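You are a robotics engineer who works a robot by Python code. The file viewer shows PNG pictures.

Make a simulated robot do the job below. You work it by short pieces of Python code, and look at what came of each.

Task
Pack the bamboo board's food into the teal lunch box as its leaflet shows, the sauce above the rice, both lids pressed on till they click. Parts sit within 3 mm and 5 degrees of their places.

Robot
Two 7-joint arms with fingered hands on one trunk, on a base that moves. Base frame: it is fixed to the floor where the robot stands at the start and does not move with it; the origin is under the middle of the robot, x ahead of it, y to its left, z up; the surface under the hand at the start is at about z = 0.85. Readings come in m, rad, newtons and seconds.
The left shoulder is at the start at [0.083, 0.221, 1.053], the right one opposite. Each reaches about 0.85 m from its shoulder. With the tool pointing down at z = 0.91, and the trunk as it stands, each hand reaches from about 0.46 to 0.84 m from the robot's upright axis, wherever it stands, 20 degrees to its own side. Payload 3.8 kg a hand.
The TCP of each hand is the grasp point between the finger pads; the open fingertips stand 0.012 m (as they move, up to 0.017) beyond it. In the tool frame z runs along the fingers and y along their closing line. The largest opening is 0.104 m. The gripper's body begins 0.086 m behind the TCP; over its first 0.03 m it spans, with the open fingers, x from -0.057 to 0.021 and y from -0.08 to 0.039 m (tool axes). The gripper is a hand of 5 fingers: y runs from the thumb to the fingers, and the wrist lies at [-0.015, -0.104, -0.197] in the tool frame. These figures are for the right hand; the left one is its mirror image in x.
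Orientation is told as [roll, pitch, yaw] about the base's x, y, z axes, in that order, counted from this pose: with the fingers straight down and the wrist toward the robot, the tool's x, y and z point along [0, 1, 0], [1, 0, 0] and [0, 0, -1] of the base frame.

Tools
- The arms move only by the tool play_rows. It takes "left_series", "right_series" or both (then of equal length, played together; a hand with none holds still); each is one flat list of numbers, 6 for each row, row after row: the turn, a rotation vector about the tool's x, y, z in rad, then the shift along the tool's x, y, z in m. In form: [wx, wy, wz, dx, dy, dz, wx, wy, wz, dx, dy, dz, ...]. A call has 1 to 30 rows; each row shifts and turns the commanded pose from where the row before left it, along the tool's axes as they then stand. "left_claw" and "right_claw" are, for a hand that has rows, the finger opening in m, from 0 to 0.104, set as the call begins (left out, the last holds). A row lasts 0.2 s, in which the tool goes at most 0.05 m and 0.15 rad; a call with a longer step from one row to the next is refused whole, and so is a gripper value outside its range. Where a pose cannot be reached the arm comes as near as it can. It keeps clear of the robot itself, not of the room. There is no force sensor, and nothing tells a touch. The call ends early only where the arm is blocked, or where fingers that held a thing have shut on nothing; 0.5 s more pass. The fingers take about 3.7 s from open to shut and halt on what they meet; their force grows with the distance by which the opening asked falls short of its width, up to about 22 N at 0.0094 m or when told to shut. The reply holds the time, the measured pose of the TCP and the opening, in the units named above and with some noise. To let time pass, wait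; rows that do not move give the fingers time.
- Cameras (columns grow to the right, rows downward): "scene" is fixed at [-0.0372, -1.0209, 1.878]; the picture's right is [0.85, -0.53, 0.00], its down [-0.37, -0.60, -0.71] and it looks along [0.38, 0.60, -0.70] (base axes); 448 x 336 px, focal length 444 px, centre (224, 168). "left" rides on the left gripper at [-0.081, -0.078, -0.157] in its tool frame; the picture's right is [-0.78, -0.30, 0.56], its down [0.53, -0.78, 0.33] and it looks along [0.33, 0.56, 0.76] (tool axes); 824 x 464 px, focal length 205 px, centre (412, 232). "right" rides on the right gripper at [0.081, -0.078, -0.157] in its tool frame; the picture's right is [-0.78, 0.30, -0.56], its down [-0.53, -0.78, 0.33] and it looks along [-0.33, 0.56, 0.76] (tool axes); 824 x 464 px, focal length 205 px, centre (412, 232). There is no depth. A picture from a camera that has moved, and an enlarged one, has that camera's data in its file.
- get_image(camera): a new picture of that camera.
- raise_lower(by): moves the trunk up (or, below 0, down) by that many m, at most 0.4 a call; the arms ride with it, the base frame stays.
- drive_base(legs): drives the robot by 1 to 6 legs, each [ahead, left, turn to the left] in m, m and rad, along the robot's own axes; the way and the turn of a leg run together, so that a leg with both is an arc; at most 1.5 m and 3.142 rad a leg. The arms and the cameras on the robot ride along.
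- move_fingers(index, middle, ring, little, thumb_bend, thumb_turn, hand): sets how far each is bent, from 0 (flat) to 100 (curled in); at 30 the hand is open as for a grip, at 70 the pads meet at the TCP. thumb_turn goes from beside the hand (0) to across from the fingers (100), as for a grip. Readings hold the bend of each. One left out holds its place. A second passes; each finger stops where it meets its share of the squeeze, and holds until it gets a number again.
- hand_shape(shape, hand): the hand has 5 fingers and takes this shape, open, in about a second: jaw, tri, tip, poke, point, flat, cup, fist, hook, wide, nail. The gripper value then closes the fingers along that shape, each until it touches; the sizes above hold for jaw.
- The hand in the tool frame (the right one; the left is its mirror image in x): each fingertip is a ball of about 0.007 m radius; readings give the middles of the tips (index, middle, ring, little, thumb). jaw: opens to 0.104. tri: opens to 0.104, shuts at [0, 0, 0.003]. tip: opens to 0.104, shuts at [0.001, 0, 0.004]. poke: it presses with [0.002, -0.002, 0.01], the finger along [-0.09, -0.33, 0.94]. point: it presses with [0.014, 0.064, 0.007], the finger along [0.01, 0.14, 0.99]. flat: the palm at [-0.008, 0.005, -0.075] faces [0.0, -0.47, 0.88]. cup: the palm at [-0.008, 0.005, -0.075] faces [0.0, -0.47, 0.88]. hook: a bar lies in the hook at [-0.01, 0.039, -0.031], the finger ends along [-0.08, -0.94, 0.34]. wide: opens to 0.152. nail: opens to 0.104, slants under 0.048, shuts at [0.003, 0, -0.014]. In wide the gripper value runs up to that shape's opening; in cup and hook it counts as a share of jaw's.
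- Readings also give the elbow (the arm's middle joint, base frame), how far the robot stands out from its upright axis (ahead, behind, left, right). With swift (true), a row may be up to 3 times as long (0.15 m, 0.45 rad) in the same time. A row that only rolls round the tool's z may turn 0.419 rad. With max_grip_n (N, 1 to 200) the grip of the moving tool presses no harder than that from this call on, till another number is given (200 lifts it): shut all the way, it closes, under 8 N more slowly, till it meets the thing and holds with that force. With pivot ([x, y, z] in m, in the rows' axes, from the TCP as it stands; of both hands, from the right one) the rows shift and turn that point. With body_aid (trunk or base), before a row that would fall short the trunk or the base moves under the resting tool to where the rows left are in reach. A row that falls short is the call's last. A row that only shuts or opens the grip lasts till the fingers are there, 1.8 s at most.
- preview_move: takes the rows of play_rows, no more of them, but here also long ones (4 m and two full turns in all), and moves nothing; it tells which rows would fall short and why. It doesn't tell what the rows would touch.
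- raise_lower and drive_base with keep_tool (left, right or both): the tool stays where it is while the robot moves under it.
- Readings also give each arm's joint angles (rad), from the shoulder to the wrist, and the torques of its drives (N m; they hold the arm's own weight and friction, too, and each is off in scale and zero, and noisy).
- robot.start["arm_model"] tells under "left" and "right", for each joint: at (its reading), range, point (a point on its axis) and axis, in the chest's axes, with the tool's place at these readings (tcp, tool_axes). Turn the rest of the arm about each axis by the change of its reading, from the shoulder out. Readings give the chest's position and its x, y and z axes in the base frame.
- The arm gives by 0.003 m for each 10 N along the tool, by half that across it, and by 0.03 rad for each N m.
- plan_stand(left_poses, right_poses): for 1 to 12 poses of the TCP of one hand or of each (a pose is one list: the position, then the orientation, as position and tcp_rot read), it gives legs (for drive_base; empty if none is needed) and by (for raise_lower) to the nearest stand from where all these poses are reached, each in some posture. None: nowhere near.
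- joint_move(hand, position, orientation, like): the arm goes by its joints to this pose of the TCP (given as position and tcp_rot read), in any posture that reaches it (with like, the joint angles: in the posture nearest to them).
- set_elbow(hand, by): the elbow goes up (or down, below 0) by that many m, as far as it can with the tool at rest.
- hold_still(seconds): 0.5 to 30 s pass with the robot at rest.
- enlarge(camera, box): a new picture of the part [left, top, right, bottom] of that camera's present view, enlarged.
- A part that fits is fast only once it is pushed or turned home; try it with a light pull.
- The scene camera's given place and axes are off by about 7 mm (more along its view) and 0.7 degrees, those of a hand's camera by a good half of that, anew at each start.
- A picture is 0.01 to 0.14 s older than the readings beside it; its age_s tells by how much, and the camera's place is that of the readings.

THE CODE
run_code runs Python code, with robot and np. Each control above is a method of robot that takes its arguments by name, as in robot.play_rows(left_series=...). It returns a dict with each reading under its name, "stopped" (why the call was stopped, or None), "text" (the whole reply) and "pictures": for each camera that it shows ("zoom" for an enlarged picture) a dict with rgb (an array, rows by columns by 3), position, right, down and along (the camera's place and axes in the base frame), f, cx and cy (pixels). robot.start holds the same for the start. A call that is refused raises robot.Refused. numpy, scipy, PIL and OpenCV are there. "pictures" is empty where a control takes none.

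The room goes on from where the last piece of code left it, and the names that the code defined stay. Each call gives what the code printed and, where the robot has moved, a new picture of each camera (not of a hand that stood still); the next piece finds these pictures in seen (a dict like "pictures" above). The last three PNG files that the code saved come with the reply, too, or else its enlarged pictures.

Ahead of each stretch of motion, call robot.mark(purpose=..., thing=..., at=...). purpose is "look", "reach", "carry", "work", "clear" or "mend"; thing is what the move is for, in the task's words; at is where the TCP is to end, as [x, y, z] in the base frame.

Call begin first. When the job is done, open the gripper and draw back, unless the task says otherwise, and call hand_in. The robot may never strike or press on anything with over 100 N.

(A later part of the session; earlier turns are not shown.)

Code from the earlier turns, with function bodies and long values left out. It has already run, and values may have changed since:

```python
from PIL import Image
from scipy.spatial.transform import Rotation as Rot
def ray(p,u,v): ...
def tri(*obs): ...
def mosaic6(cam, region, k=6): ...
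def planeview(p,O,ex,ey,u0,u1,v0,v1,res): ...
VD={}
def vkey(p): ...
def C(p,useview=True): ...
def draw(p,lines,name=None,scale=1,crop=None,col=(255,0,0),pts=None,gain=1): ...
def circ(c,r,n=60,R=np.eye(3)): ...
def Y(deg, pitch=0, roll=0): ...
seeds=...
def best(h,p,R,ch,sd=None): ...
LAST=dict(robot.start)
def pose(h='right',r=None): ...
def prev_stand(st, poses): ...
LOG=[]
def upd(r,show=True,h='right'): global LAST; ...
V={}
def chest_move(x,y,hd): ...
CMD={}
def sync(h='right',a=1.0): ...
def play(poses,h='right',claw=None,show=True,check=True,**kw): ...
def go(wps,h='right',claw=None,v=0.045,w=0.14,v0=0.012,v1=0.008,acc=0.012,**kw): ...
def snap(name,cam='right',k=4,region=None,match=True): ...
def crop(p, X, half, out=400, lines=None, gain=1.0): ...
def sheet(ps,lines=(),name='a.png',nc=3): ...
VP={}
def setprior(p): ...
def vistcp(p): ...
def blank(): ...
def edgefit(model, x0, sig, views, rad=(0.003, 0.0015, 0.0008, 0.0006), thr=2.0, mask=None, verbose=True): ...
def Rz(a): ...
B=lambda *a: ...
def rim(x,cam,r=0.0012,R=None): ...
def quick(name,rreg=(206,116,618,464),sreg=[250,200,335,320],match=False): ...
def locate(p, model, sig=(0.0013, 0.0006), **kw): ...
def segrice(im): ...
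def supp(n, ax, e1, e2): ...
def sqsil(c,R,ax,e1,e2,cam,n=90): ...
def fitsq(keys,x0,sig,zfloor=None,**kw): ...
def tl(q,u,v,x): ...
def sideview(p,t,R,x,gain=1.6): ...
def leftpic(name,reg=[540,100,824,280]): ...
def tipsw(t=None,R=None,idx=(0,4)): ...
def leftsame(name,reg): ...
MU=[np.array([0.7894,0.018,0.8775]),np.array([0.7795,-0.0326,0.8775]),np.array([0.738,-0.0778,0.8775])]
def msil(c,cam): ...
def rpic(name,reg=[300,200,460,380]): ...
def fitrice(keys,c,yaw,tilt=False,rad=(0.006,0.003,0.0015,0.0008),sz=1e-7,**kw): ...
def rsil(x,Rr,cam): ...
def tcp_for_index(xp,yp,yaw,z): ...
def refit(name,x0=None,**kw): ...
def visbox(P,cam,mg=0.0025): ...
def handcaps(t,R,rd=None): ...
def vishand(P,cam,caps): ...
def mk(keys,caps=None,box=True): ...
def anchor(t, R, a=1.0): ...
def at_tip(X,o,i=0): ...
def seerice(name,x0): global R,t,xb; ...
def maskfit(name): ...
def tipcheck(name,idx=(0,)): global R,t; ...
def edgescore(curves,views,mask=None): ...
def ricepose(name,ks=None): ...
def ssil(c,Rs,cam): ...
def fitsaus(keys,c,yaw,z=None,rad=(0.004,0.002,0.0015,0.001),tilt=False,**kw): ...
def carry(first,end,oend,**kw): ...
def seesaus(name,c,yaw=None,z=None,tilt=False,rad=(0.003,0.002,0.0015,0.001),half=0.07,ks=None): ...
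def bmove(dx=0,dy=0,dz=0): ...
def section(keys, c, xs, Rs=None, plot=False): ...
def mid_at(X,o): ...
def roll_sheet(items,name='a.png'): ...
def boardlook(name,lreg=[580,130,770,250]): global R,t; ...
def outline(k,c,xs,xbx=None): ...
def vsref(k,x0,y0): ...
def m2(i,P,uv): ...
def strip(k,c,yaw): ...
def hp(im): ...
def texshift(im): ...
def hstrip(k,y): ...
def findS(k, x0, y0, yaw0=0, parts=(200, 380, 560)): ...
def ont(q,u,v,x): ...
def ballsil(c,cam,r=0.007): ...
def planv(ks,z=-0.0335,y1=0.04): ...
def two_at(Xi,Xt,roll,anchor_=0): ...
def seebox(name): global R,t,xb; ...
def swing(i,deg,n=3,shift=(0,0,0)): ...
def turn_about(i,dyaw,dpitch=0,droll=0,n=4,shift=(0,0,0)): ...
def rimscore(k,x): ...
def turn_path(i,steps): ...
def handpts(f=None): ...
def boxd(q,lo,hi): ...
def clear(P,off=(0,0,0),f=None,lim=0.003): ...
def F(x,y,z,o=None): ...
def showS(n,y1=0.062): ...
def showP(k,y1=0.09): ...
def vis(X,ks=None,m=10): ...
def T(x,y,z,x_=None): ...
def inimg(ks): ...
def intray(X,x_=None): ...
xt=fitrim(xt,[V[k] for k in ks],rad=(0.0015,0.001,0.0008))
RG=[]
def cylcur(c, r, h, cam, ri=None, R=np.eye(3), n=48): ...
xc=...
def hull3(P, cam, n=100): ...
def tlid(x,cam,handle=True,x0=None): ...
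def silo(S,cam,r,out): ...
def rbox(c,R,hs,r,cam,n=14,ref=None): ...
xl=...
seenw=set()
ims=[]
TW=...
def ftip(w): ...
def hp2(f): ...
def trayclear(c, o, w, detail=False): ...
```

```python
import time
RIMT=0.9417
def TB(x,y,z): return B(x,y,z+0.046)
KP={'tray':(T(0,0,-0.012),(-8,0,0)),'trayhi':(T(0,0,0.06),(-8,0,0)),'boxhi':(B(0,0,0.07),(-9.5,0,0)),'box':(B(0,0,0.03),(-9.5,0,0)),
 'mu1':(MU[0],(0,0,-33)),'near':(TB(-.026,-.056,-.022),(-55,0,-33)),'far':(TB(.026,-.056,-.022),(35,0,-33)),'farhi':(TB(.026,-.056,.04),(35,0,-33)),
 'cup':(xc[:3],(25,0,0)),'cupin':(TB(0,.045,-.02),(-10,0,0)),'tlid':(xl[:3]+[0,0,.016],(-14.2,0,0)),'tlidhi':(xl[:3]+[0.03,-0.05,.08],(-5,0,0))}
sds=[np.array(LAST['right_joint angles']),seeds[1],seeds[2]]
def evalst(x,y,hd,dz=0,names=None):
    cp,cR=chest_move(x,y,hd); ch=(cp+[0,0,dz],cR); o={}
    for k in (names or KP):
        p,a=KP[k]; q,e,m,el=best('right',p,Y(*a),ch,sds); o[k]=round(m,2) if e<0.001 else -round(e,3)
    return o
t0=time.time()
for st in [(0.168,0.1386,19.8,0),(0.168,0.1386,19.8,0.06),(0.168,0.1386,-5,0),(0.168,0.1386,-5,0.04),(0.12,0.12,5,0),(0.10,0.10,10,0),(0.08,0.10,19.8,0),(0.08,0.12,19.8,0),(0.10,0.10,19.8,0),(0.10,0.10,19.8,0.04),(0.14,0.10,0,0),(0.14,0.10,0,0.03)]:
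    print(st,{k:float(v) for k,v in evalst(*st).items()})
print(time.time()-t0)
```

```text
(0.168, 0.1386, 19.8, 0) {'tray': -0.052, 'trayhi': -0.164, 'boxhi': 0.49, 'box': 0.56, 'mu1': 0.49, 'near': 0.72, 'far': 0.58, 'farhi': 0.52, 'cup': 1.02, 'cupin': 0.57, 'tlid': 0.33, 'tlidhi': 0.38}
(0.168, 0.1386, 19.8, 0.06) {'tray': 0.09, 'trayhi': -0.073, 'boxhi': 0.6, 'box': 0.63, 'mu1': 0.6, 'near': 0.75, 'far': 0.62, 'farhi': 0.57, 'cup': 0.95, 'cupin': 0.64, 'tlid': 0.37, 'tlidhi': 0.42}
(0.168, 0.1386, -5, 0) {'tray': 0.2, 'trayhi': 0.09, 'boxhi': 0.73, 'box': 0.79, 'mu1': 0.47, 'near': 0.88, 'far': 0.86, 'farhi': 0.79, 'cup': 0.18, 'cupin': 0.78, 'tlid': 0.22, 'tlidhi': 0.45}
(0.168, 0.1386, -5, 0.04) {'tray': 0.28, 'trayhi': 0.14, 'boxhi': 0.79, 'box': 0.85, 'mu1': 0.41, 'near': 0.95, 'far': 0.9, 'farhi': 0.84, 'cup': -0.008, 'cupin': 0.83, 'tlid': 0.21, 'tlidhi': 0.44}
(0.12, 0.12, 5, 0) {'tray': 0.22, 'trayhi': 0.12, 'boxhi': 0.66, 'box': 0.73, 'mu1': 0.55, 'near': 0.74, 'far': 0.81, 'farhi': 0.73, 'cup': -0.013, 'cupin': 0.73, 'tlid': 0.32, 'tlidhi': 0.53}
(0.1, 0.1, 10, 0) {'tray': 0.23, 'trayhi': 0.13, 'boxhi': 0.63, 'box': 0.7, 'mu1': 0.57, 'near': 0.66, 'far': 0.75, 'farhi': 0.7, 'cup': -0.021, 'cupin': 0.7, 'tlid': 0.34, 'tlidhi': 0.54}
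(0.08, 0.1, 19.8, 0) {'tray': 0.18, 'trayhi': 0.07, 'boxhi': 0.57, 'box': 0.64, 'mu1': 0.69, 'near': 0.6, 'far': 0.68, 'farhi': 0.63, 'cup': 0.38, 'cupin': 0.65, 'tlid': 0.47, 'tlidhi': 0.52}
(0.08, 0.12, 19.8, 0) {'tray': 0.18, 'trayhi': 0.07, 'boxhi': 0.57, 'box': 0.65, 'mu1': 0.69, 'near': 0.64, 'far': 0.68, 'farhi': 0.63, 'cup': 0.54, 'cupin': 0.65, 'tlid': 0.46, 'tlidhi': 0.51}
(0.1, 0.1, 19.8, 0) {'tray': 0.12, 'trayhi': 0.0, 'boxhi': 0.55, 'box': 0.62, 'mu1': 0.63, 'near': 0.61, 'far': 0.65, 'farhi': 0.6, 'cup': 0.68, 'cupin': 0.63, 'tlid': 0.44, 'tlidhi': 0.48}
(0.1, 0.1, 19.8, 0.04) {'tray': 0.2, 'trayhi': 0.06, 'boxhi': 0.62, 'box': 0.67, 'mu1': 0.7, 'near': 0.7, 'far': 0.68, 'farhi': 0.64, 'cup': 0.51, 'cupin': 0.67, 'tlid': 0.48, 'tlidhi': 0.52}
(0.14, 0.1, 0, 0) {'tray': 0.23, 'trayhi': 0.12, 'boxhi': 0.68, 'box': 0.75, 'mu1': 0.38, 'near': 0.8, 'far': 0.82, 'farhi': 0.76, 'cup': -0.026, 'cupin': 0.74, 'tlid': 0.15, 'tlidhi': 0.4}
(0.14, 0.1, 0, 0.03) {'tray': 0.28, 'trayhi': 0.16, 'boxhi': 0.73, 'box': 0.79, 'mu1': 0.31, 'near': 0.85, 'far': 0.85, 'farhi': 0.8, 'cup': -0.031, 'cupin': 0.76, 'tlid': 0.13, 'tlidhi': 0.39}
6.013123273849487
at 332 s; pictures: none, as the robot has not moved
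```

```python
def PP(k): return (KP[k][0],Y(*KP[k][1]))
up=lambda k,h:(np.r_[KP[k][0][:2],h],Y(*KP[k][1]))
mid=lambda o:(np.array([0.6,-0.25,1.0]),Y(*o))
S1=[PP('trayhi'),PP('tray'),PP('trayhi'),(np.array([0.5,-0.25,0.97]),Y(-8)),PP('boxhi'),PP('box'),up('box',0.99),mid((0,0,-20)),up('mu1',0.94),PP('mu1'),up('mu1',0.94),mid((-20,0,-33)),up('near',0.99),PP('near'),up('near',0.99)]
S2=[mid((0,0,-20)),PP('mu1'),mid((15,0,-33)),PP('farhi'),PP('far'),PP('farhi'),mid((0,0,0)),up('cup',0.95),PP('cup'),mid((0,0,0)),up('cupin',0.99),PP('cupin')]
S3=[mid((0,0,0)),(np.array([0.68,0.0,0.98]),Y(0)),PP('tlidhi'),PP('tlid'),PP('tlidhi'),(np.array([0.68,0.0,0.98]),Y(0)),(np.array([0.55,-0.3,1.0]),Y(-5)),up('box',1.0),up('box',0.96),(TB(0.05,-0.08,0.01),Y(-10))]
for st in [(0.08,0.12,19.8,0.17),(0.08,0.10,17,0.17),(0.085,0.11,15,0.17),(0.09,0.11,15,0.19),(0.168,0.1386,-3,0.17)]:
    print(st,{k:float(v) for k,v in evalst(*st[:3],st[3]-0.17).items()})
    for S in (S1,S2,S3): print('    ',prev_stand(st,S)['text'][:260])
```

```text
(0.08, 0.12, 19.8, 0.17) {'tray': 0.18, 'trayhi': 0.07, 'boxhi': 0.57, 'box': 0.65, 'mu1': 0.69, 'near': 0.64, 'far': 0.68, 'farhi': 0.63, 'cup': 0.54, 'cupin': 0.65, 'tlid': 0.46, 'tlidhi': 0.51}
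     right hand would fall short: row 1 (row 1: joint 4 at its end (1 is at the shoulder); short by 0.171 m and 0.017 rad; another posture of the arm reaches the last pose; with body_aid the robot looks for a place from which the rows are in reach)
right fingertips
     every row is in reach
right fingertips at the last pose, as now bent (base frame): [[0.601, -0.499, 0.93], [0.528, -0.51, 0.988], [0.522, -0.525, 0.994], [0.52, -0.537, 0.998], [0.57, -0.49, 0.957]]
     every row is in reach
right fingertips at the last pose, as now bent (base frame): [[0.63, -0.631, 0.96], [0.557, -0.641, 1.017], [0.551, -0.657, 1.023], [0.549, -0.668, 1.027], [0.599, -0.621, 0.987]]
(0.08, 0.1, 17, 0.17) {'tray': 0.21, 'trayhi': 0.11, 'boxhi': 0.59, 'box': 0.66, 'mu1': 0.72, 'near': 0.58, 'far': 0.7, 'farhi': 0.65, 'cup': -0.01, 'cupin': 0.67, 'tlid': 0.49, 'tlidhi': 0.53}
     right hand would fall short: row 1, 2 (row 1: joint 4 at its end (1 is at the shoulder); short by 0.231 m and 0.035 rad; another posture of the arm reaches the last pose; with body_aid the robot looks for a place from which the rows are in reach)
right fingert
     right hand would fall short: row 9 (row 9: the arm is stretched; short by 0.011 m and 0.0 rad; another posture of the arm reaches the last pose; with body_aid the robot looks for a place from which the rows are in reach)
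right fingertips at the last pose, as n
     every row is in reach
right fingertips at the last pose, as now bent (base frame): [[0.665, -0.587, 0.96], [0.593, -0.601, 1.017], [0.589, -0.617, 1.023], [0.587, -0.629, 1.027], [0.634, -0.579, 0.987]]
(0.085, 0.11, 15, 0.17) {'tray': 0.22, 'trayhi': 0.11, 'boxhi': 0.6, 'box': 0.68, 'mu1': 0.73, 'near': 0.6, 'far': 0.72, 'farhi': 0.67, 'cup': -0.009, 'cupin': 0.68, 'tlid': 0.49, 'tlidhi': 0.53}
     right hand would fall short: row 1, 2 (row 1: joint 4 at its end (1 is at the shoulder); short by 0.234 m and 0.052 rad; another posture of the arm reaches the last pose; with body_aid the robot looks for a place from which the rows are in reach)
right fingert
     right hand would fall short: row 9 (row 9: the arm is stretched; short by 0.007 m and 0.0 rad; another posture of the arm reaches the last pose; with body_aid the robot looks for a place from which the rows are in reach)
right fingertips at the last pose, as n
     every row is in reach
right fingertips at the last pose, as now bent (base frame): [[0.686, -0.58, 0.96], [0.615, -0.596, 1.017], [0.61, -0.612, 1.023], [0.609, -0.624, 1.027], [0.655, -0.573, 0.987]]
(0.09, 0.11, 15, 0.19) {'tray': 0.24, 'trayhi': 0.12, 'boxhi': 0.63, 'box': 0.7, 'mu1': 0.71, 'near': 0.64, 'far': 0.73, 'farhi': 0.69, 'cup': -0.01, 'cupin': 0.69, 'tlid': 0.48, 'tlidhi': 0.54}
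     right hand would fall short: row 1, 2 (row 1: joint 4 at its end (1 is at the shoulder); short by 0.231 m and 0.052 rad; another posture of the arm reaches the last pose; with body_aid the robot looks for a place from which the rows are in reach)
right fingert
     right hand would fall short: row 9 (row 9: the arm is stretched; short by 0.009 m and 0.0 rad; another posture of the arm reaches the last pose; with body_aid the robot looks for a place from which the rows are in reach)
right fingertips at the last pose, as n
     every row is in reach
right fingertips at the last pose, as now bent (base frame): [[0.681, -0.58, 0.94], [0.61, -0.597, 0.997], [0.605, -0.613, 1.003], [0.604, -0.625, 1.007], [0.65, -0.573, 0.967]]
(0.168, 0.1386, -3, 0.17) {'tray': 0.17, 'trayhi': 0.06, 'boxhi': 0.7, 'box': 0.77, 'mu1': 0.53, 'near': 0.83, 'far': 0.84, 'farhi': 0.76, 'cup': 0.28, 'cupin': 0.75, 'tlid': 0.26, 'tlidhi': 0.49}
     right hand would fall short: row 1, 2, 3, 4 (row 1: joint 4 at its end (1 is at the shoulder); short by 0.343 m and 0.262 rad; another posture of the arm reaches the last pose; with body_aid the robot looks for a place from which the rows are in reach)
right f
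     every row is in reach
right fingertips at the last pose, as now bent (base frame): [[0.739, -0.333, 0.93], [0.676, -0.371, 0.987], [0.677, -0.387, 0.993], [0.68, -0.399, 0.997], [0.707, -0.336, 0.957]]
     every row is in reach
right fingertips at the last pose, as now bent (base frame): [[0.817, -0.443, 0.959], [0.754, -0.481, 1.017], [0.755, -0.497, 1.023], [0.757, -0.509, 1.027], [0.785, -0.446, 0.986]]
at 332 s; pictures: scene
```

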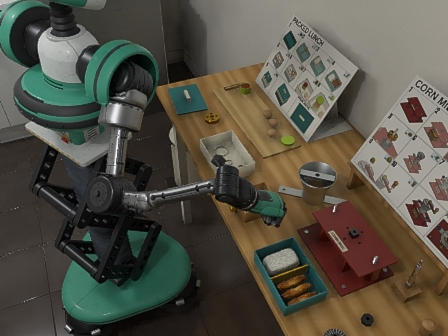

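```python
A_=lambda p,*o:(np.array(p,float),Y(*o))
S1=[A_([0.42,-0.47,1.0],-10),A_([0.515,-0.3,0.96],-9),A_(T(0,0.004,0.025),-8),A_(T(0,0.004,-0.01),-8),A_(T(0,0.004,0.02),-8),A_([0.543,-0.14,0.955],-8),A_([0.51,-0.3,0.96],-8),A_([0.47,-0.45,0.96],-8),A_(B(0,0.004,0.06),-9.5),A_(B(0,0.004,0.03),-9.5),A_(B(0,0.004,0.08),-9.5),A_([0.55,-0.4,1.0],-5,0,-10),A_([0.68,-0.2,0.99],0,0,-25),PP('mu1')]
for st in [(0.085,0.135,19.8,0.17),(0.095,0.135,19.8,0.17),(0.075,0.135,19.8,0.17),(0.07,0.135,19.8,0.17),(0.085,0.15,19.8,0.17)]:
    print(st,{k:float(v) for k,v in evalst(*st[:3],st[3]-0.17).items()})
    for S in (S1,S2,S3): print('    ',prev_stand(st,S)['text'][:130].split('\n')[0])
blank()
```

```text
(0.085, 0.135, 19.8, 0.17) {'tray': 0.17, 'trayhi': 0.06, 'boxhi': 0.57, 'box': 0.65, 'mu1': 0.68, 'near': 0.67, 'far': 0.67, 'farhi': 0.62, 'cup': 0.68, 'cupin': 0.65, 'tlid': 0.45, 'tlidhi': 0.5}
     every row is in reach
     every row is in reach
     every row is in reach
(0.095, 0.135, 19.8, 0.17) {'tray': 0.14, 'trayhi': 0.03, 'boxhi': 0.56, 'box': 0.64, 'mu1': 0.66, 'near': 0.68, 'far': 0.66, 'farhi': 0.61, 'cup': 0.78, 'cupin': 0.64, 'tlid': 0.43, 'tlidhi': 0.49}
     every row is in reach
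     every row is in reach
     every row is in reach
(0.075, 0.135, 19.8, 0.17) {'tray': 0.2, 'trayhi': 0.1, 'boxhi': 0.59, 'box': 0.66, 'mu1': 0.71, 'near': 0.67, 'far': 0.69, 'farhi': 0.63, 'cup': 0.55, 'cupin': 0.66, 'tlid': 0.47, 'tlidhi': 0.52}
     every row is in reach
     every row is in reach
     every row is in reach
(0.07, 0.135, 19.8, 0.17) {'tray': 0.22, 'trayhi': 0.11, 'boxhi': 0.59, 'box': 0.67, 'mu1': 0.73, 'near': 0.67, 'far': 0.69, 'farhi': 0.64, 'cup': 0.47, 'cupin': 0.67, 'tlid': 0.47, 'tlidhi': 0.53}
     every row is in reach
     every row is in reach
     every row is in reach
(0.085, 0.15, 19.8, 0.17) {'tray': 0.18, 'trayhi': 0.07, 'boxhi': 0.58, 'box': 0.66, 'mu1': 0.69, 'near': 0.71, 'far': 0.68, 'farhi': 0.62, 'cup': 0.74, 'cupin': 0.66, 'tlid': 0.44, 'tlidhi': 0.51}
     every row is in reach
     every row is in reach
     right hand would fall short: row 10 (row 10: the arm is stretched; short by 0.009 m and 0.0 rad; no clear posture reaches the last
at 332 s; pictures: scene, z.png
```

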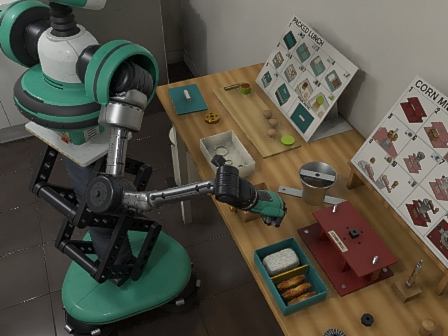

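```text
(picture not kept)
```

```python
robot.mark(purpose='reach',thing='white tray',at=[float(v) for v in T(0,0.004,-0.01).round(3)])
x0,y0,h0=LAST['robot x, y, heading']; dl=Rz(-np.degrees(h0))@[0.078-x0,0.128-y0,0]; print(dl)
r=upd(robot.drive_base(legs=[[float(dl[0]),float(dl[1]),0.0]],keep_tool='right'))
r=upd(robot.hand_shape(shape='wide',hand='right')); sync(); print(LAST['right_bend'],LAST['right_fingertips'],LAST['left_position'])
quick('129',sreg=[235,170,335,320])
t,R=pose()
sheet([crop(V[k],t+R@[0,0,-0.03],0.11,800,gain=1.6) for k in ['r129','s129']],nc=2)
```

```text
[-0.0885  0.0207  0.    ]
t 335.1 stopped: None | pos [0.4168, -0.4711, 0.9986] rpy [ -0.1  -0.1 -10.1] w 0.0
   q [-0.714, 0.485, 1.503, 1.862, 1.178, -1.442, -0.363] tau [-4.04, 6.41, 5.03, 2.22, 0.34, 0.66, 0.0] elbow [0.0753, -0.2839, 1.0629] base [0.0766, 0.1276, 0.347] chest [0.0653, 0.122, 1.2428]
t 335.9 stopped: None | pos [0.4149, -0.4709, 1.0001] rpy [ -0.1  -0.1 -10.1] w 0.1262
   q [-0.714, 0.485, 1.503, 1.861, 1.18, -1.442, -0.363] tau [-3.89, 7.01, 5.2, 2.43, 0.39, 0.83, -0.05] elbow [0.0753, -0.2839, 1.0629] base [0.0766, 0.1276, 0.347] chest [0.0641, 0.1207, 1.2408]
[14.0, 21.0, 17.0, 10.0, 0.0, 81.0] [[0.0063, 0.0819, -0.0135], [-0.012, 0.0748, -0.0097], [-0.0277, 0.0776, -0.0134], [-0.0457, 0.0697, -0.0303], [0.0028, -0.0802, -0.0108]] [0.4841, 0.3969, 1.2959]
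at 336 s; pictures: scene, right, left, z.png, a.png
```

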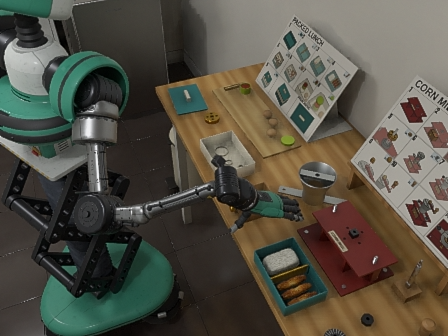

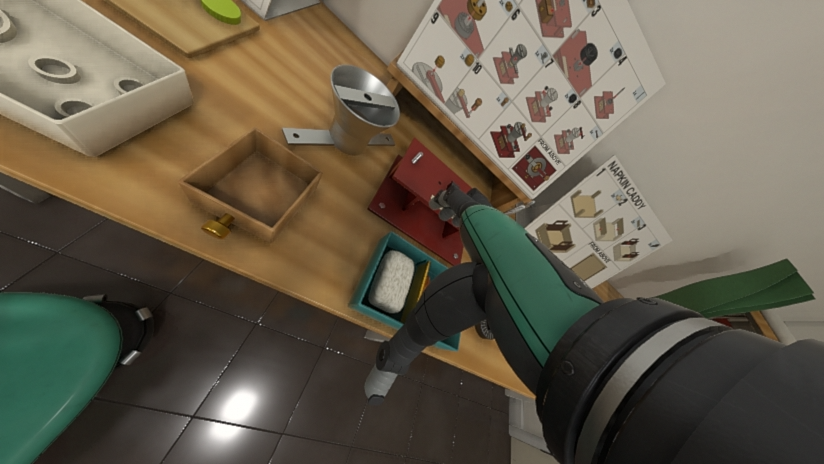

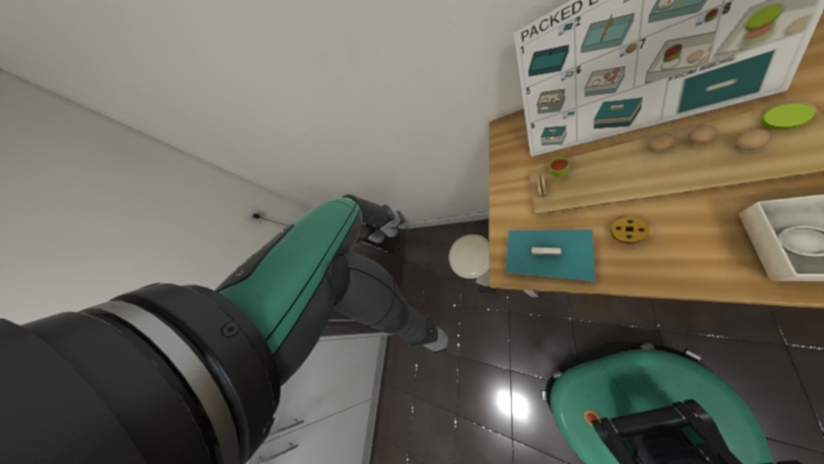

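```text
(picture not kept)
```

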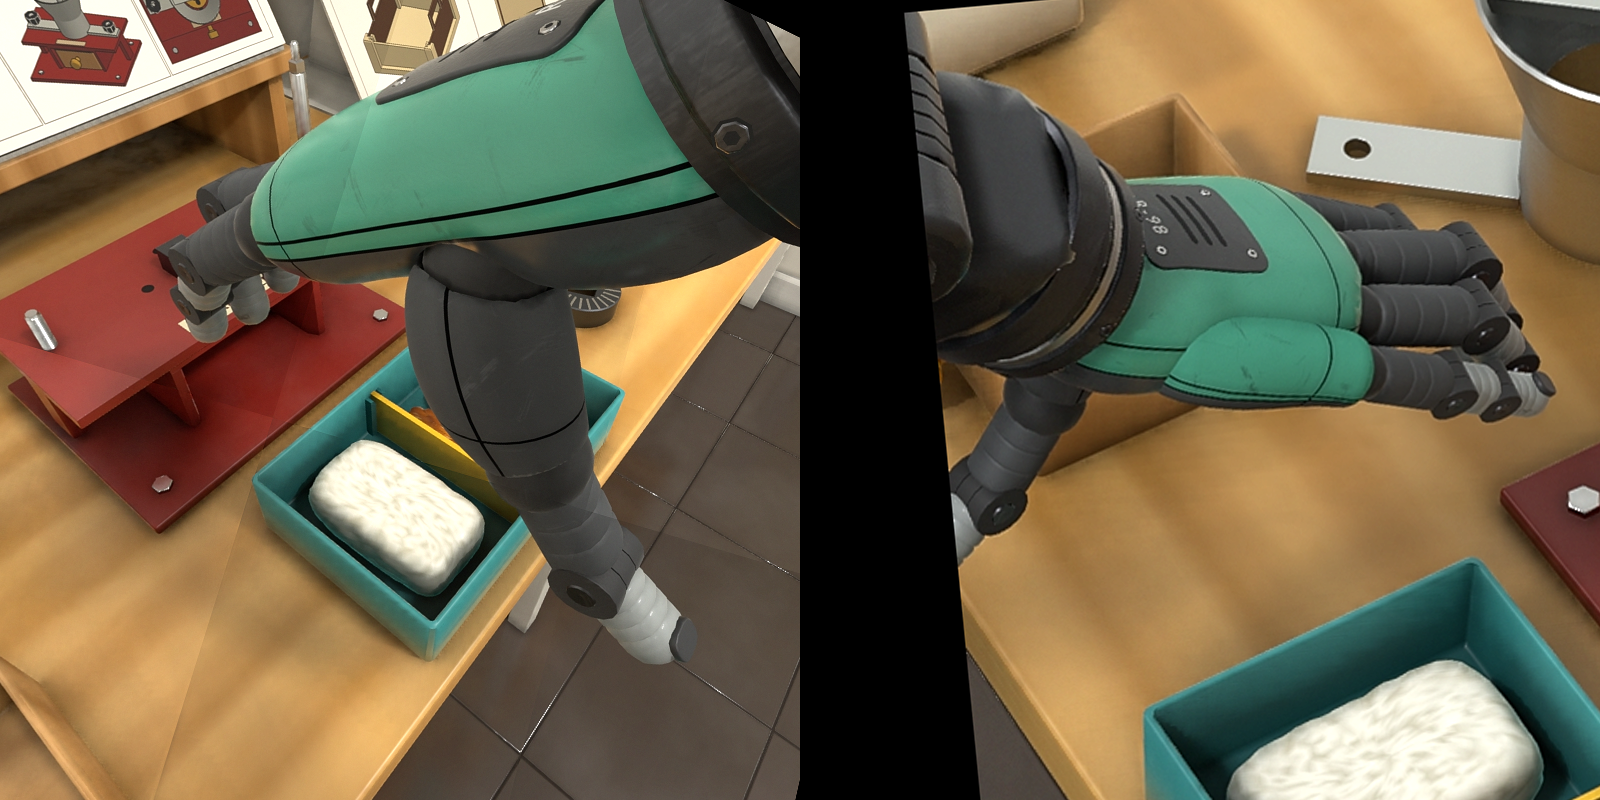

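```python
t,R=vistcp(V['r129']); t0_,R0_=pose()
q=crop(V['r129'],t0_+R0_@[0,0,-0.03],0.11,800,gain=1.6)
def ontool(q,u,v,x,t,R):
    o,d_=ray(q,u,v); o=R.T@(o-t); d_=R.T@d_; return (o+d_*(x-o[0])/d_[0])*1000
print('tIP',ontool(q,583,594,0.012,t,R),'tip',ontool(q,660,632,0.003,t,R),'iPIP',ontool(q,176,263,0.019,t,R),'iDIP',ontool(q,183,307,0.015,t,R),'itip',ontool(q,210,322,0.006,t,R))
im=planeview(C(V['r129']),t+R@[0.004,0,0],R[:,1],R[:,2],-0.11,0.11,-0.09,0.02,0.00015); Image.fromarray(np.clip(im*1.8,0,255).astype(np.uint8)).save('a.png')
```

```text
tIP [ 12.     -67.3113 -24.0622] tip [  3.     -85.3615 -13.9443] iPIP [ 19.      62.947  -56.3842] iDIP [ 15.      76.7433 -30.2298] itip [  6.      80.0195 -15.709 ]
at 336 s; pictures: a.png
```

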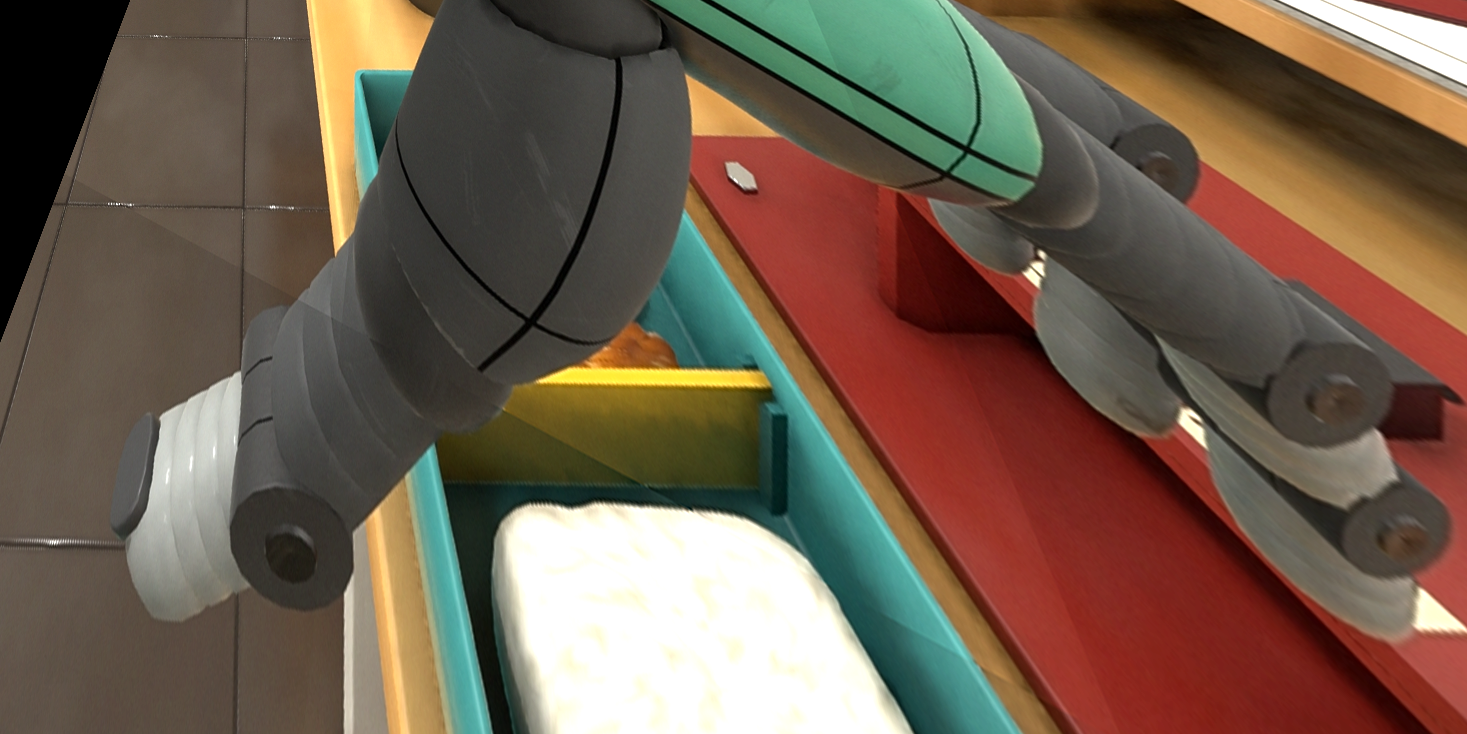

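```python
oT=(-8,6,0)
go([([0.50,-0.3,0.965],(-9,3,0)),(T(-0.009,-0.03,0.03),oT),(T(-0.009,0.004,0.012),oT)])
print(LAST['right_bend'],LAST['right_fingertips'])
def traymodel(x,cam,R_=None,rings=(0,1)):
    R_=Rz(x[3]) if R_ is None else R_
    return rim(np.r_[x[:4],0.1169,0.1769],cam,R=R_)+[circ(np.array(x[:3])+R_@RG[i][:3],RG[i][j],30,R_) for i in rings for j in (3,4)]
snap('r130',match=False); V['s130']=mosaic6('scene',[185,105,280,200]); blank()
t,R=locate(V['r130'],lambda o: traymodel(xt,o),rad=(0.003,0.0015,0.001,0.0008))
print([(intray(a)*1000).round(1) for a in tipsw(t,R,range(5))])
sheet([draw(q,[traymodel(xt,q['position']),[ballsil(a,q['position']) for a in tipsw(t,R,range(5))]]) for q in [crop(V[k],xt[:3],0.13,850,gain=1.3) for k in ['r130','s130']]],nc=2)
```

```text
t 339.1 stopped: None | pos [0.5343, -0.0929, 0.913] rpy [-0.1  5.7 -8.1] w 0.1517
   q [-0.34, 0.717, 0.272, 2.342, 0.424, -1.525, 0.766] tau [5.53, 4.8, 4.11, 2.93, -0.32, 0.6, -0.04] elbow [0.1933, -0.2764, 1.0287] base [0.0766, 0.1276, 0.347] chest [0.0634, 0.1219, 1.2402]
   rows 12 meas-cmd mm [ 1.3  0.5 -0.9] deg [-0.14 -0.33 -0.11]
[14.0, 16.0, 13.0, 0.0, 0.0, 100.0] [[0.0067, 0.0836, -0.0147], [-0.0107, 0.0838, -0.0132], [-0.0281, 0.0825, -0.0171], [-0.0456, 0.0778, -0.0378], [0.0006, -0.0837, -0.0168]]
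fit n [210] of [240] median mm 0.06
seen tcp [ 0.5351 -0.0916  0.9135] [-8.13  5.66 -0.15] | minus cmd [ 2.1  1.7 -0.4] [-0.13 -0.34 -0.15]
[array([77.5, 12.5, 17.9]), array([77.5, -4.9, 16.5]), array([ 76.5, -22.3,  20.5]), array([ 73.8, -39.7,  41.6]), array([-88.8,   6.9,  36.5])]
at 339 s; pictures: scene, right, z.png, a.png
```

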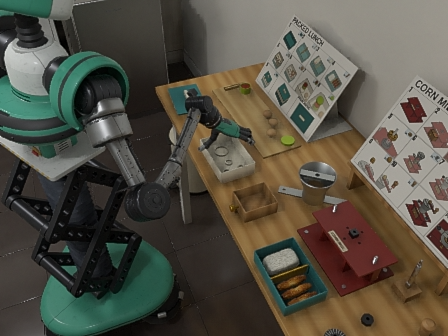

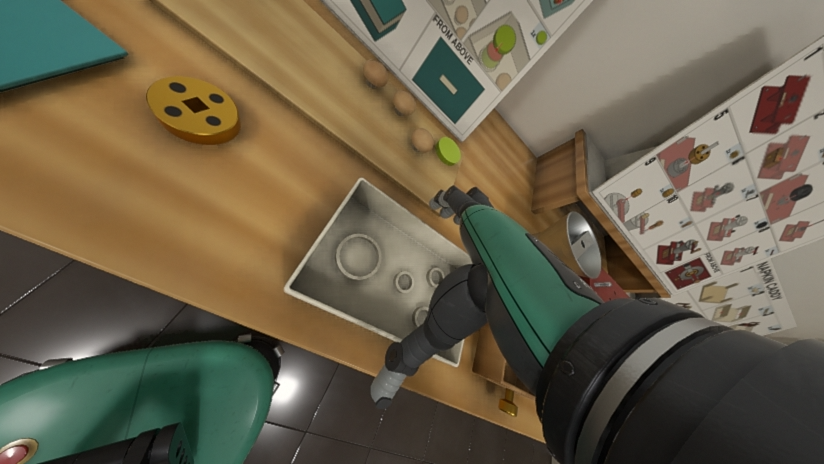

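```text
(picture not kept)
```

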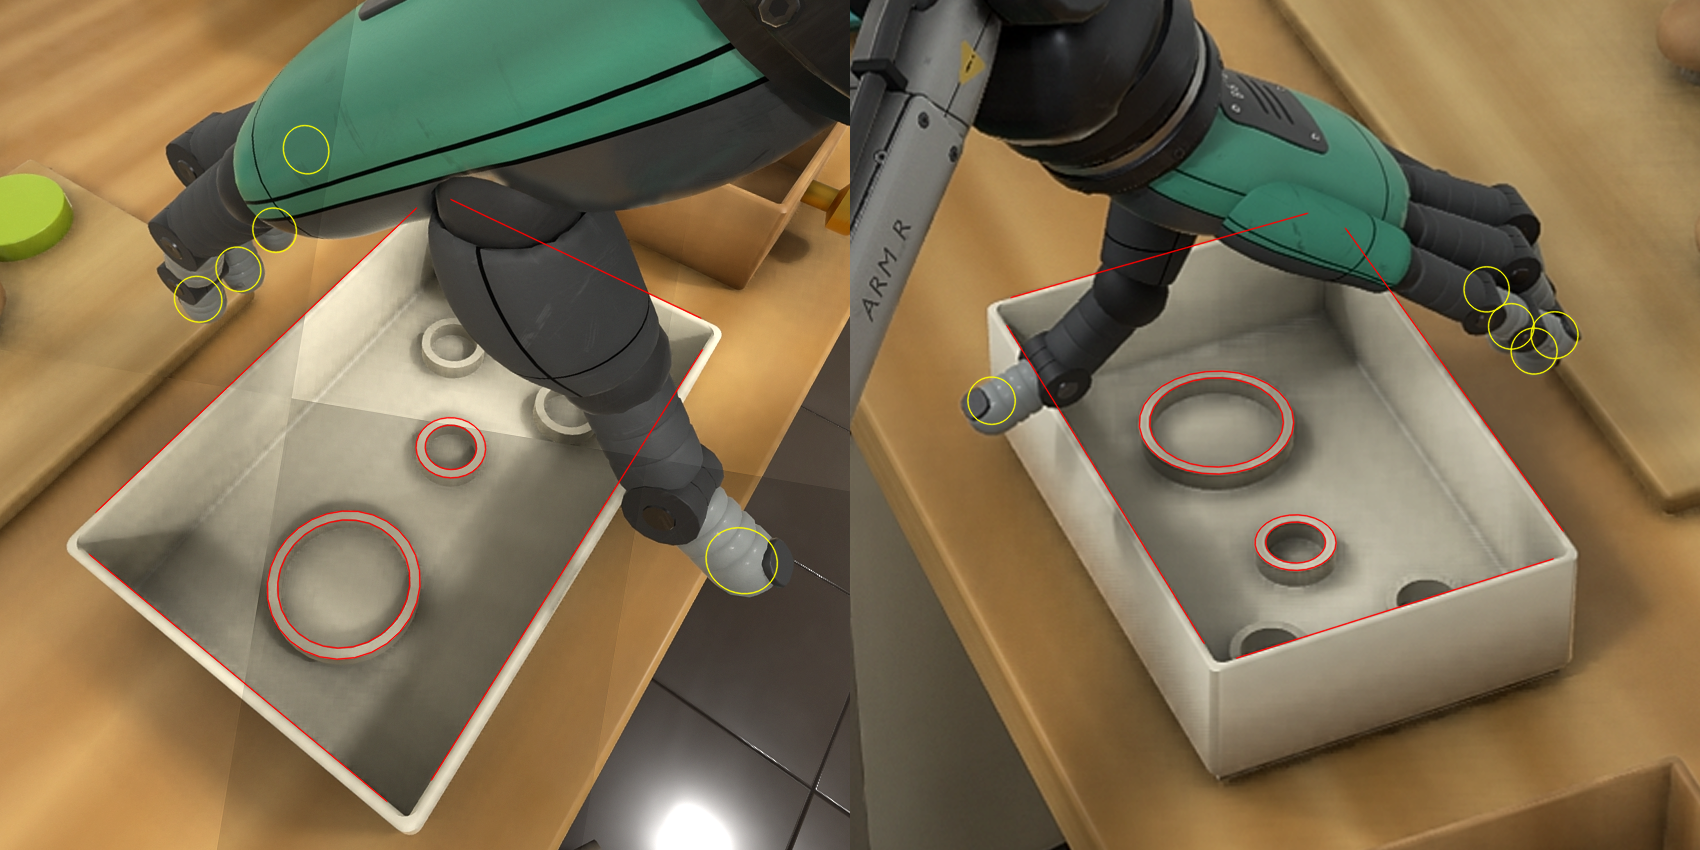

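```python
p0=CMD['right'][0].copy(); Rt=Rz(xt[3])
go([(p0+Rt@[-0.003,-0.001,-0.017],None),(p0+Rt@[-0.0085,-0.002,-0.0255],None)],v=0.012,v0=0.008,v1=0.004,max_grip_n=14)
def looktray(name,sreg=[185,105,280,200]):
    global t,R
    snap('r'+name,region=(206,116,618,464),match=False); V['s'+name]=mosaic6('scene',sreg); blank()
    t,R=locate(V['r'+name],lambda o: traymodel(xt,o),rad=(0.003,0.0015,0.001,0.0008))
    print([(intray(a)*1000).round(1) for a in tipsw(t,R,range(5))])
looktray('131')
a=intray(tipsw(t,R)[0])
if 0.066<a[0]<0.0715 and -0.0105<a[2]<-0.005:
    r=upd(robot.move_fingers(thumb_bend=45,hand='right')); print(LAST['right_bend'],LAST['right_fingertips'],LAST['right_shape'])
    snap('r132',match=False); V['s132']=mosaic6('scene',[185,105,280,200]); blank()
    sheet([draw(q,[traymodel(xt,q['position'])]) for q in [crop(V[k],xt[:3],0.13,850,gain=1.3) for k in ['r132','s132']]],nc=2)
```

```text
t 340.1 stopped: None | pos [0.527, -0.0945, 0.8877] rpy [ 0.   5.7 -8. ] w 0.1517
   q [-0.405, 0.682, 0.257, 2.327, 0.372, -1.447, 0.764] tau [5.04, 4.55, 3.77, 2.79, -0.42, 0.61, -0.01] elbow [0.1695, -0.2747, 1.0269] base [0.0766, 0.1276, 0.347] chest [0.0633, 0.1219, 1.2403]
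   rows 3 meas-cmd mm [ 2.7 -0.3 -0.7] deg [-0.02 -0.33  0.  ]
fit n [214] of [240] median mm 0.11
seen tcp [ 0.5273 -0.0942  0.8871] [-8.12  5.63  0.11] | minus cmd [ 3.  -0.  -1.3] [-0.12 -0.37  0.11]
[array([70.1,  8.8, -8.3]), array([70.1, -8.6, -9.9]), array([ 69.1, -26. ,  -5.9]), array([ 66.4, -43.5,  15.1]), array([-96.2,   3.2,  10.2])]
t 341.4 stopped: None | pos [0.5268, -0.0944, 0.8875] rpy [ 0.   5.7 -8. ] w 0.1269
   q [-0.405, 0.682, 0.257, 2.325, 0.372, -1.447, 0.764] tau [5.89, 5.23, 3.83, 2.78, -0.42, 0.48, -0.01] elbow [0.1695, -0.2747, 1.0269] base [0.0766, 0.1276, 0.347] chest [0.0631, 0.1219, 1.2403]
[14.0, 16.0, 13.0, 0.0, 32.0, 100.0] [[0.0064, 0.0828, -0.015], [-0.0107, 0.0838, -0.0132], [-0.0281, 0.0825, -0.0171], [-0.0456, 0.0778, -0.0378], [-0.017, -0.0559, -0.0001]] fingers
at 341 s; pictures: scene, right, z.png, a.png
```

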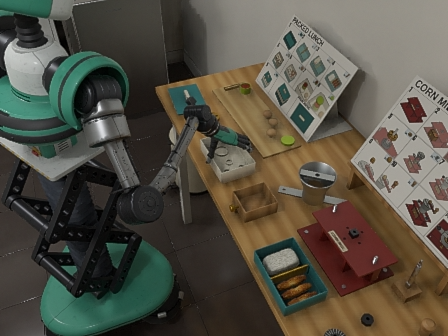

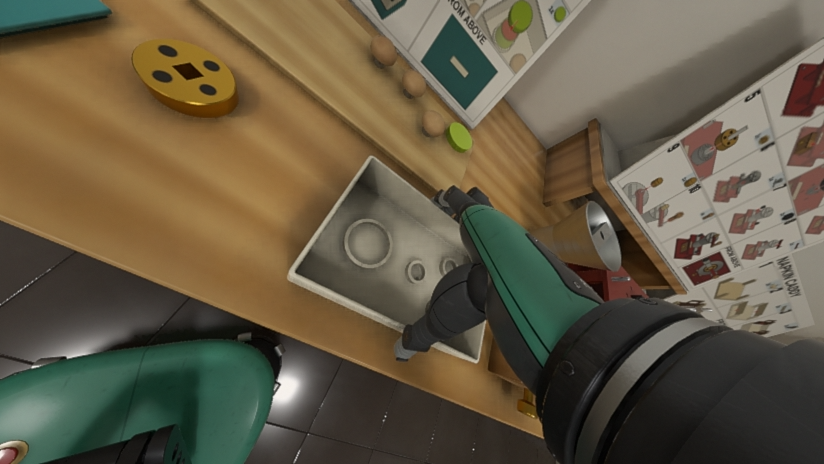

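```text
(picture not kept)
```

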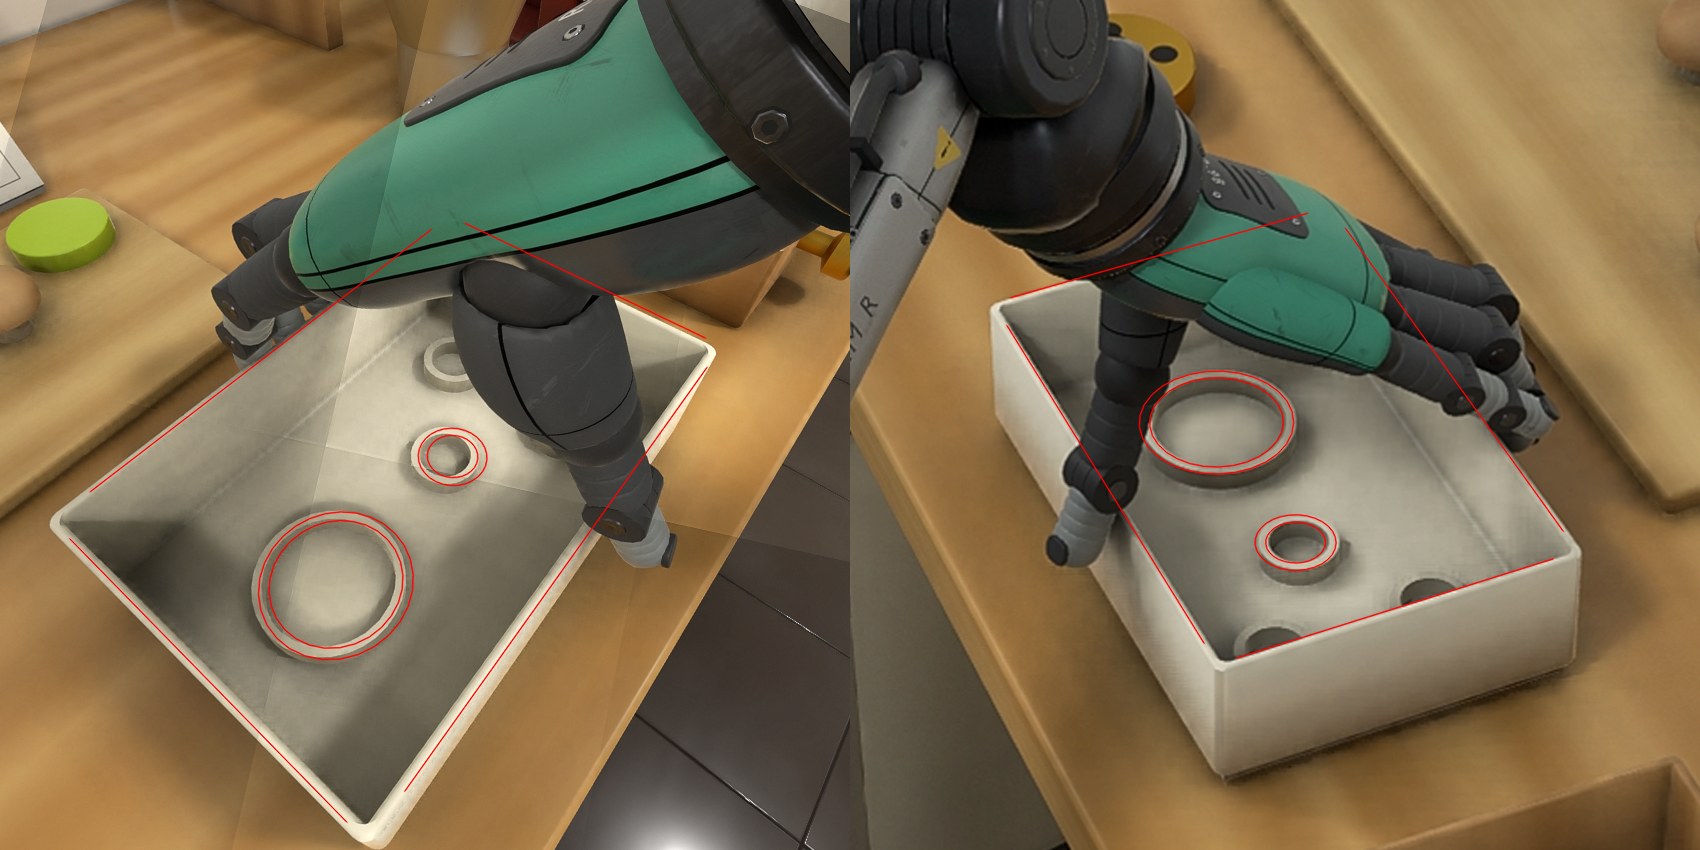

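```python
VD[vkey(V['r132'])]=np.zeros(6)
def samecam(k,k0):
    for n in ['position','right','down','along']: V[k][n]=V[k0][n]
samecam('r132','r131')
qr,qs=[crop(V[k],xt[:3],0.13,850,gain=1.3) for k in ['r132','s132']]
for nm,a,b in [('IP',(630,503),(1098,480)),('tip',(647,543),(1075,541))]:
    X,e=tri((qr,*a),(qs,*b)); print(nm,(intray(X)*1000).round(1),(R.T@(X-t)*1000).round(1),e)
print([(intray(a)*1000).round(1) for a in tipsw(t,R,range(5))])
th=tipsw(t,R)[1]; ix=tipsw(t,R)[0]
sheet([crop(V[k],X+[0,0,0.01],0.035,600,gain=1.6) for X in (th,ix) for k in ['r132','s132']],nc=2)
```

```text
IP [ 51.5 -86.1 -11.7] [-88.2  65.7  -9.8] [0.1216, 0.1216]
tip [ 40.9 -85.3 -23.3] [-87.5  56.3   2.9] [0.1237, 0.1237]
[array([69.3,  8.5, -8. ]), array([70.1, -8.6, -9.9]), array([ 69.1, -26. ,  -5.9]), array([ 66.4, -43.5,  15.1]), array([-70.2, -14.5,  -9.2])]
at 341 s; pictures: a.png
```

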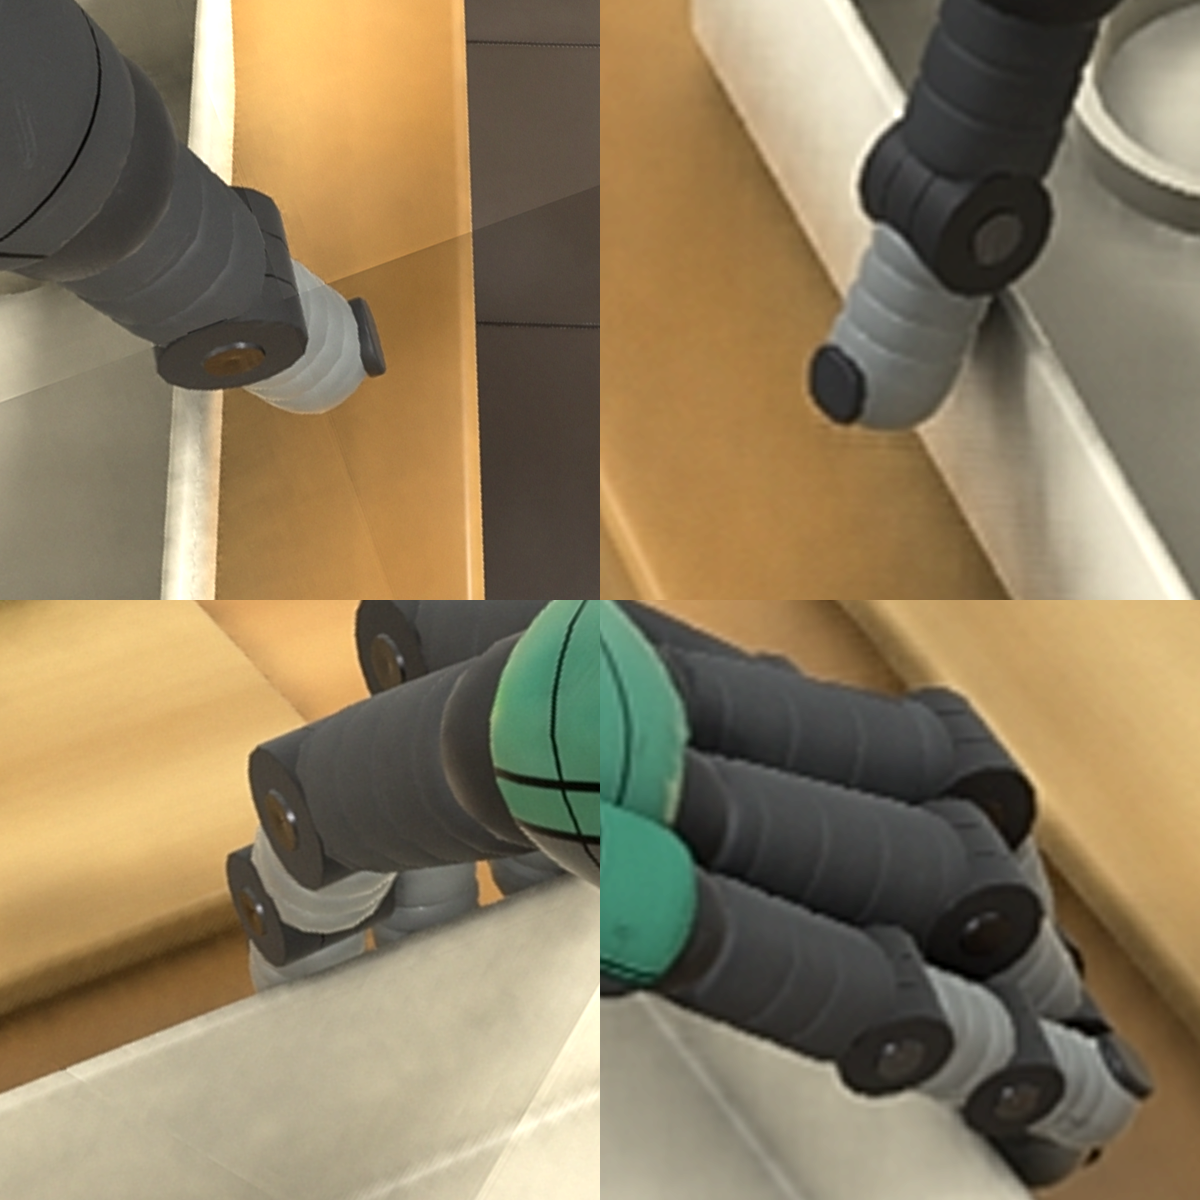

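```python
robot.mark(purpose='carry',thing='white tray',at=[float(v) for v in B(-0.016,0.002,0.032).round(3)])
p0,R0=CMD['right']
play([(p0,R0),(p0+[0,0,0.002],R0),(p0+[0,0,0.0045],R0),(p0+[0,0,0.007],R0)])
print(LAST['right_bend'],LAST['right_fingertips'])
snap('r133',match=False); V['s133']=mosaic6('scene',[185,105,280,200]); blank()
def R6(x): return Rz(x[3])@Rot.from_euler('xy',x[4:6],degrees=True).as_matrix()
def tray6(x,cam,rings=(0,1),bottom=False):
    R_=R6(x); o=traymodel(x,cam,R_,rings)
    return o
def fittray(ks,x0,sig=[.004,.004,.004,2,3,3],**kw):
    cams=[C(V[k])['position'] for k in ks]
    x=edgefit(lambda x,i:tray6(x,cams[i]),x0,sig,[V[k] for k in ks],**kw); print('tray',x[:3].round(4),x[3:].round(2)); return x
setprior(V['r133']); VD[vkey(V['r133'])]=VP[vkey(V['r133'])]
x6=fittray(['s133','r133'],np.r_[xt[:3]+[0.002,0,0.005],xt[3],0,0],rad=(0.004,0.002,0.001,0.0008))
sheet([draw(q,[tray6(x6,q['position'])]) for q in [crop(V[k],xt[:3],0.13,850,gain=1.3) for k in ['r133','s133']]],nc=2)
```

```text
t 342.5 stopped: None | pos [0.5265, -0.0945, 0.8931] rpy [ 0.   5.7 -8. ] w 0.1292
   q [-0.398, 0.688, 0.267, 2.335, 0.384, -1.464, 0.761] tau [6.06, 5.18, 3.92, 3.02, -0.36, 0.46, -0.02] elbow [0.176, -0.2753, 1.0269] base [0.0766, 0.1276, 0.347] chest [0.0633, 0.1219, 1.2403]
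   rows 4 meas-cmd mm [ 2.2 -0.3 -2.3] deg [-8.02  5.68  0.05]
[14.0, 16.0, 13.0, 0.0, 28.0, 100.0] [[0.0064, 0.0828, -0.015], [-0.0107, 0.0838, -0.0132], [-0.0281, 0.0825, -0.0171], [-0.0456, 0.0778, -0.0378], [-0.0192, -0.0591, -0.0017]]
fit n [220, 159] of [240, 240] median mm 0.11
tray [ 0.5423 -0.099   0.902 ] [-7.75  0.08 -0.04]
at 343 s; pictures: scene, right, z.png, a.png
```

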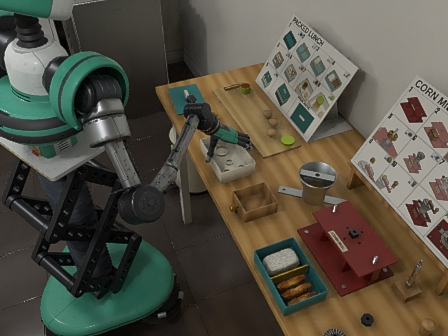

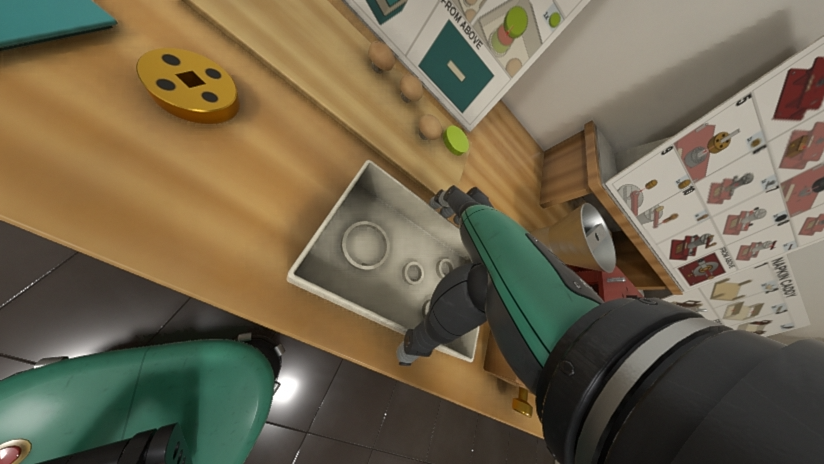

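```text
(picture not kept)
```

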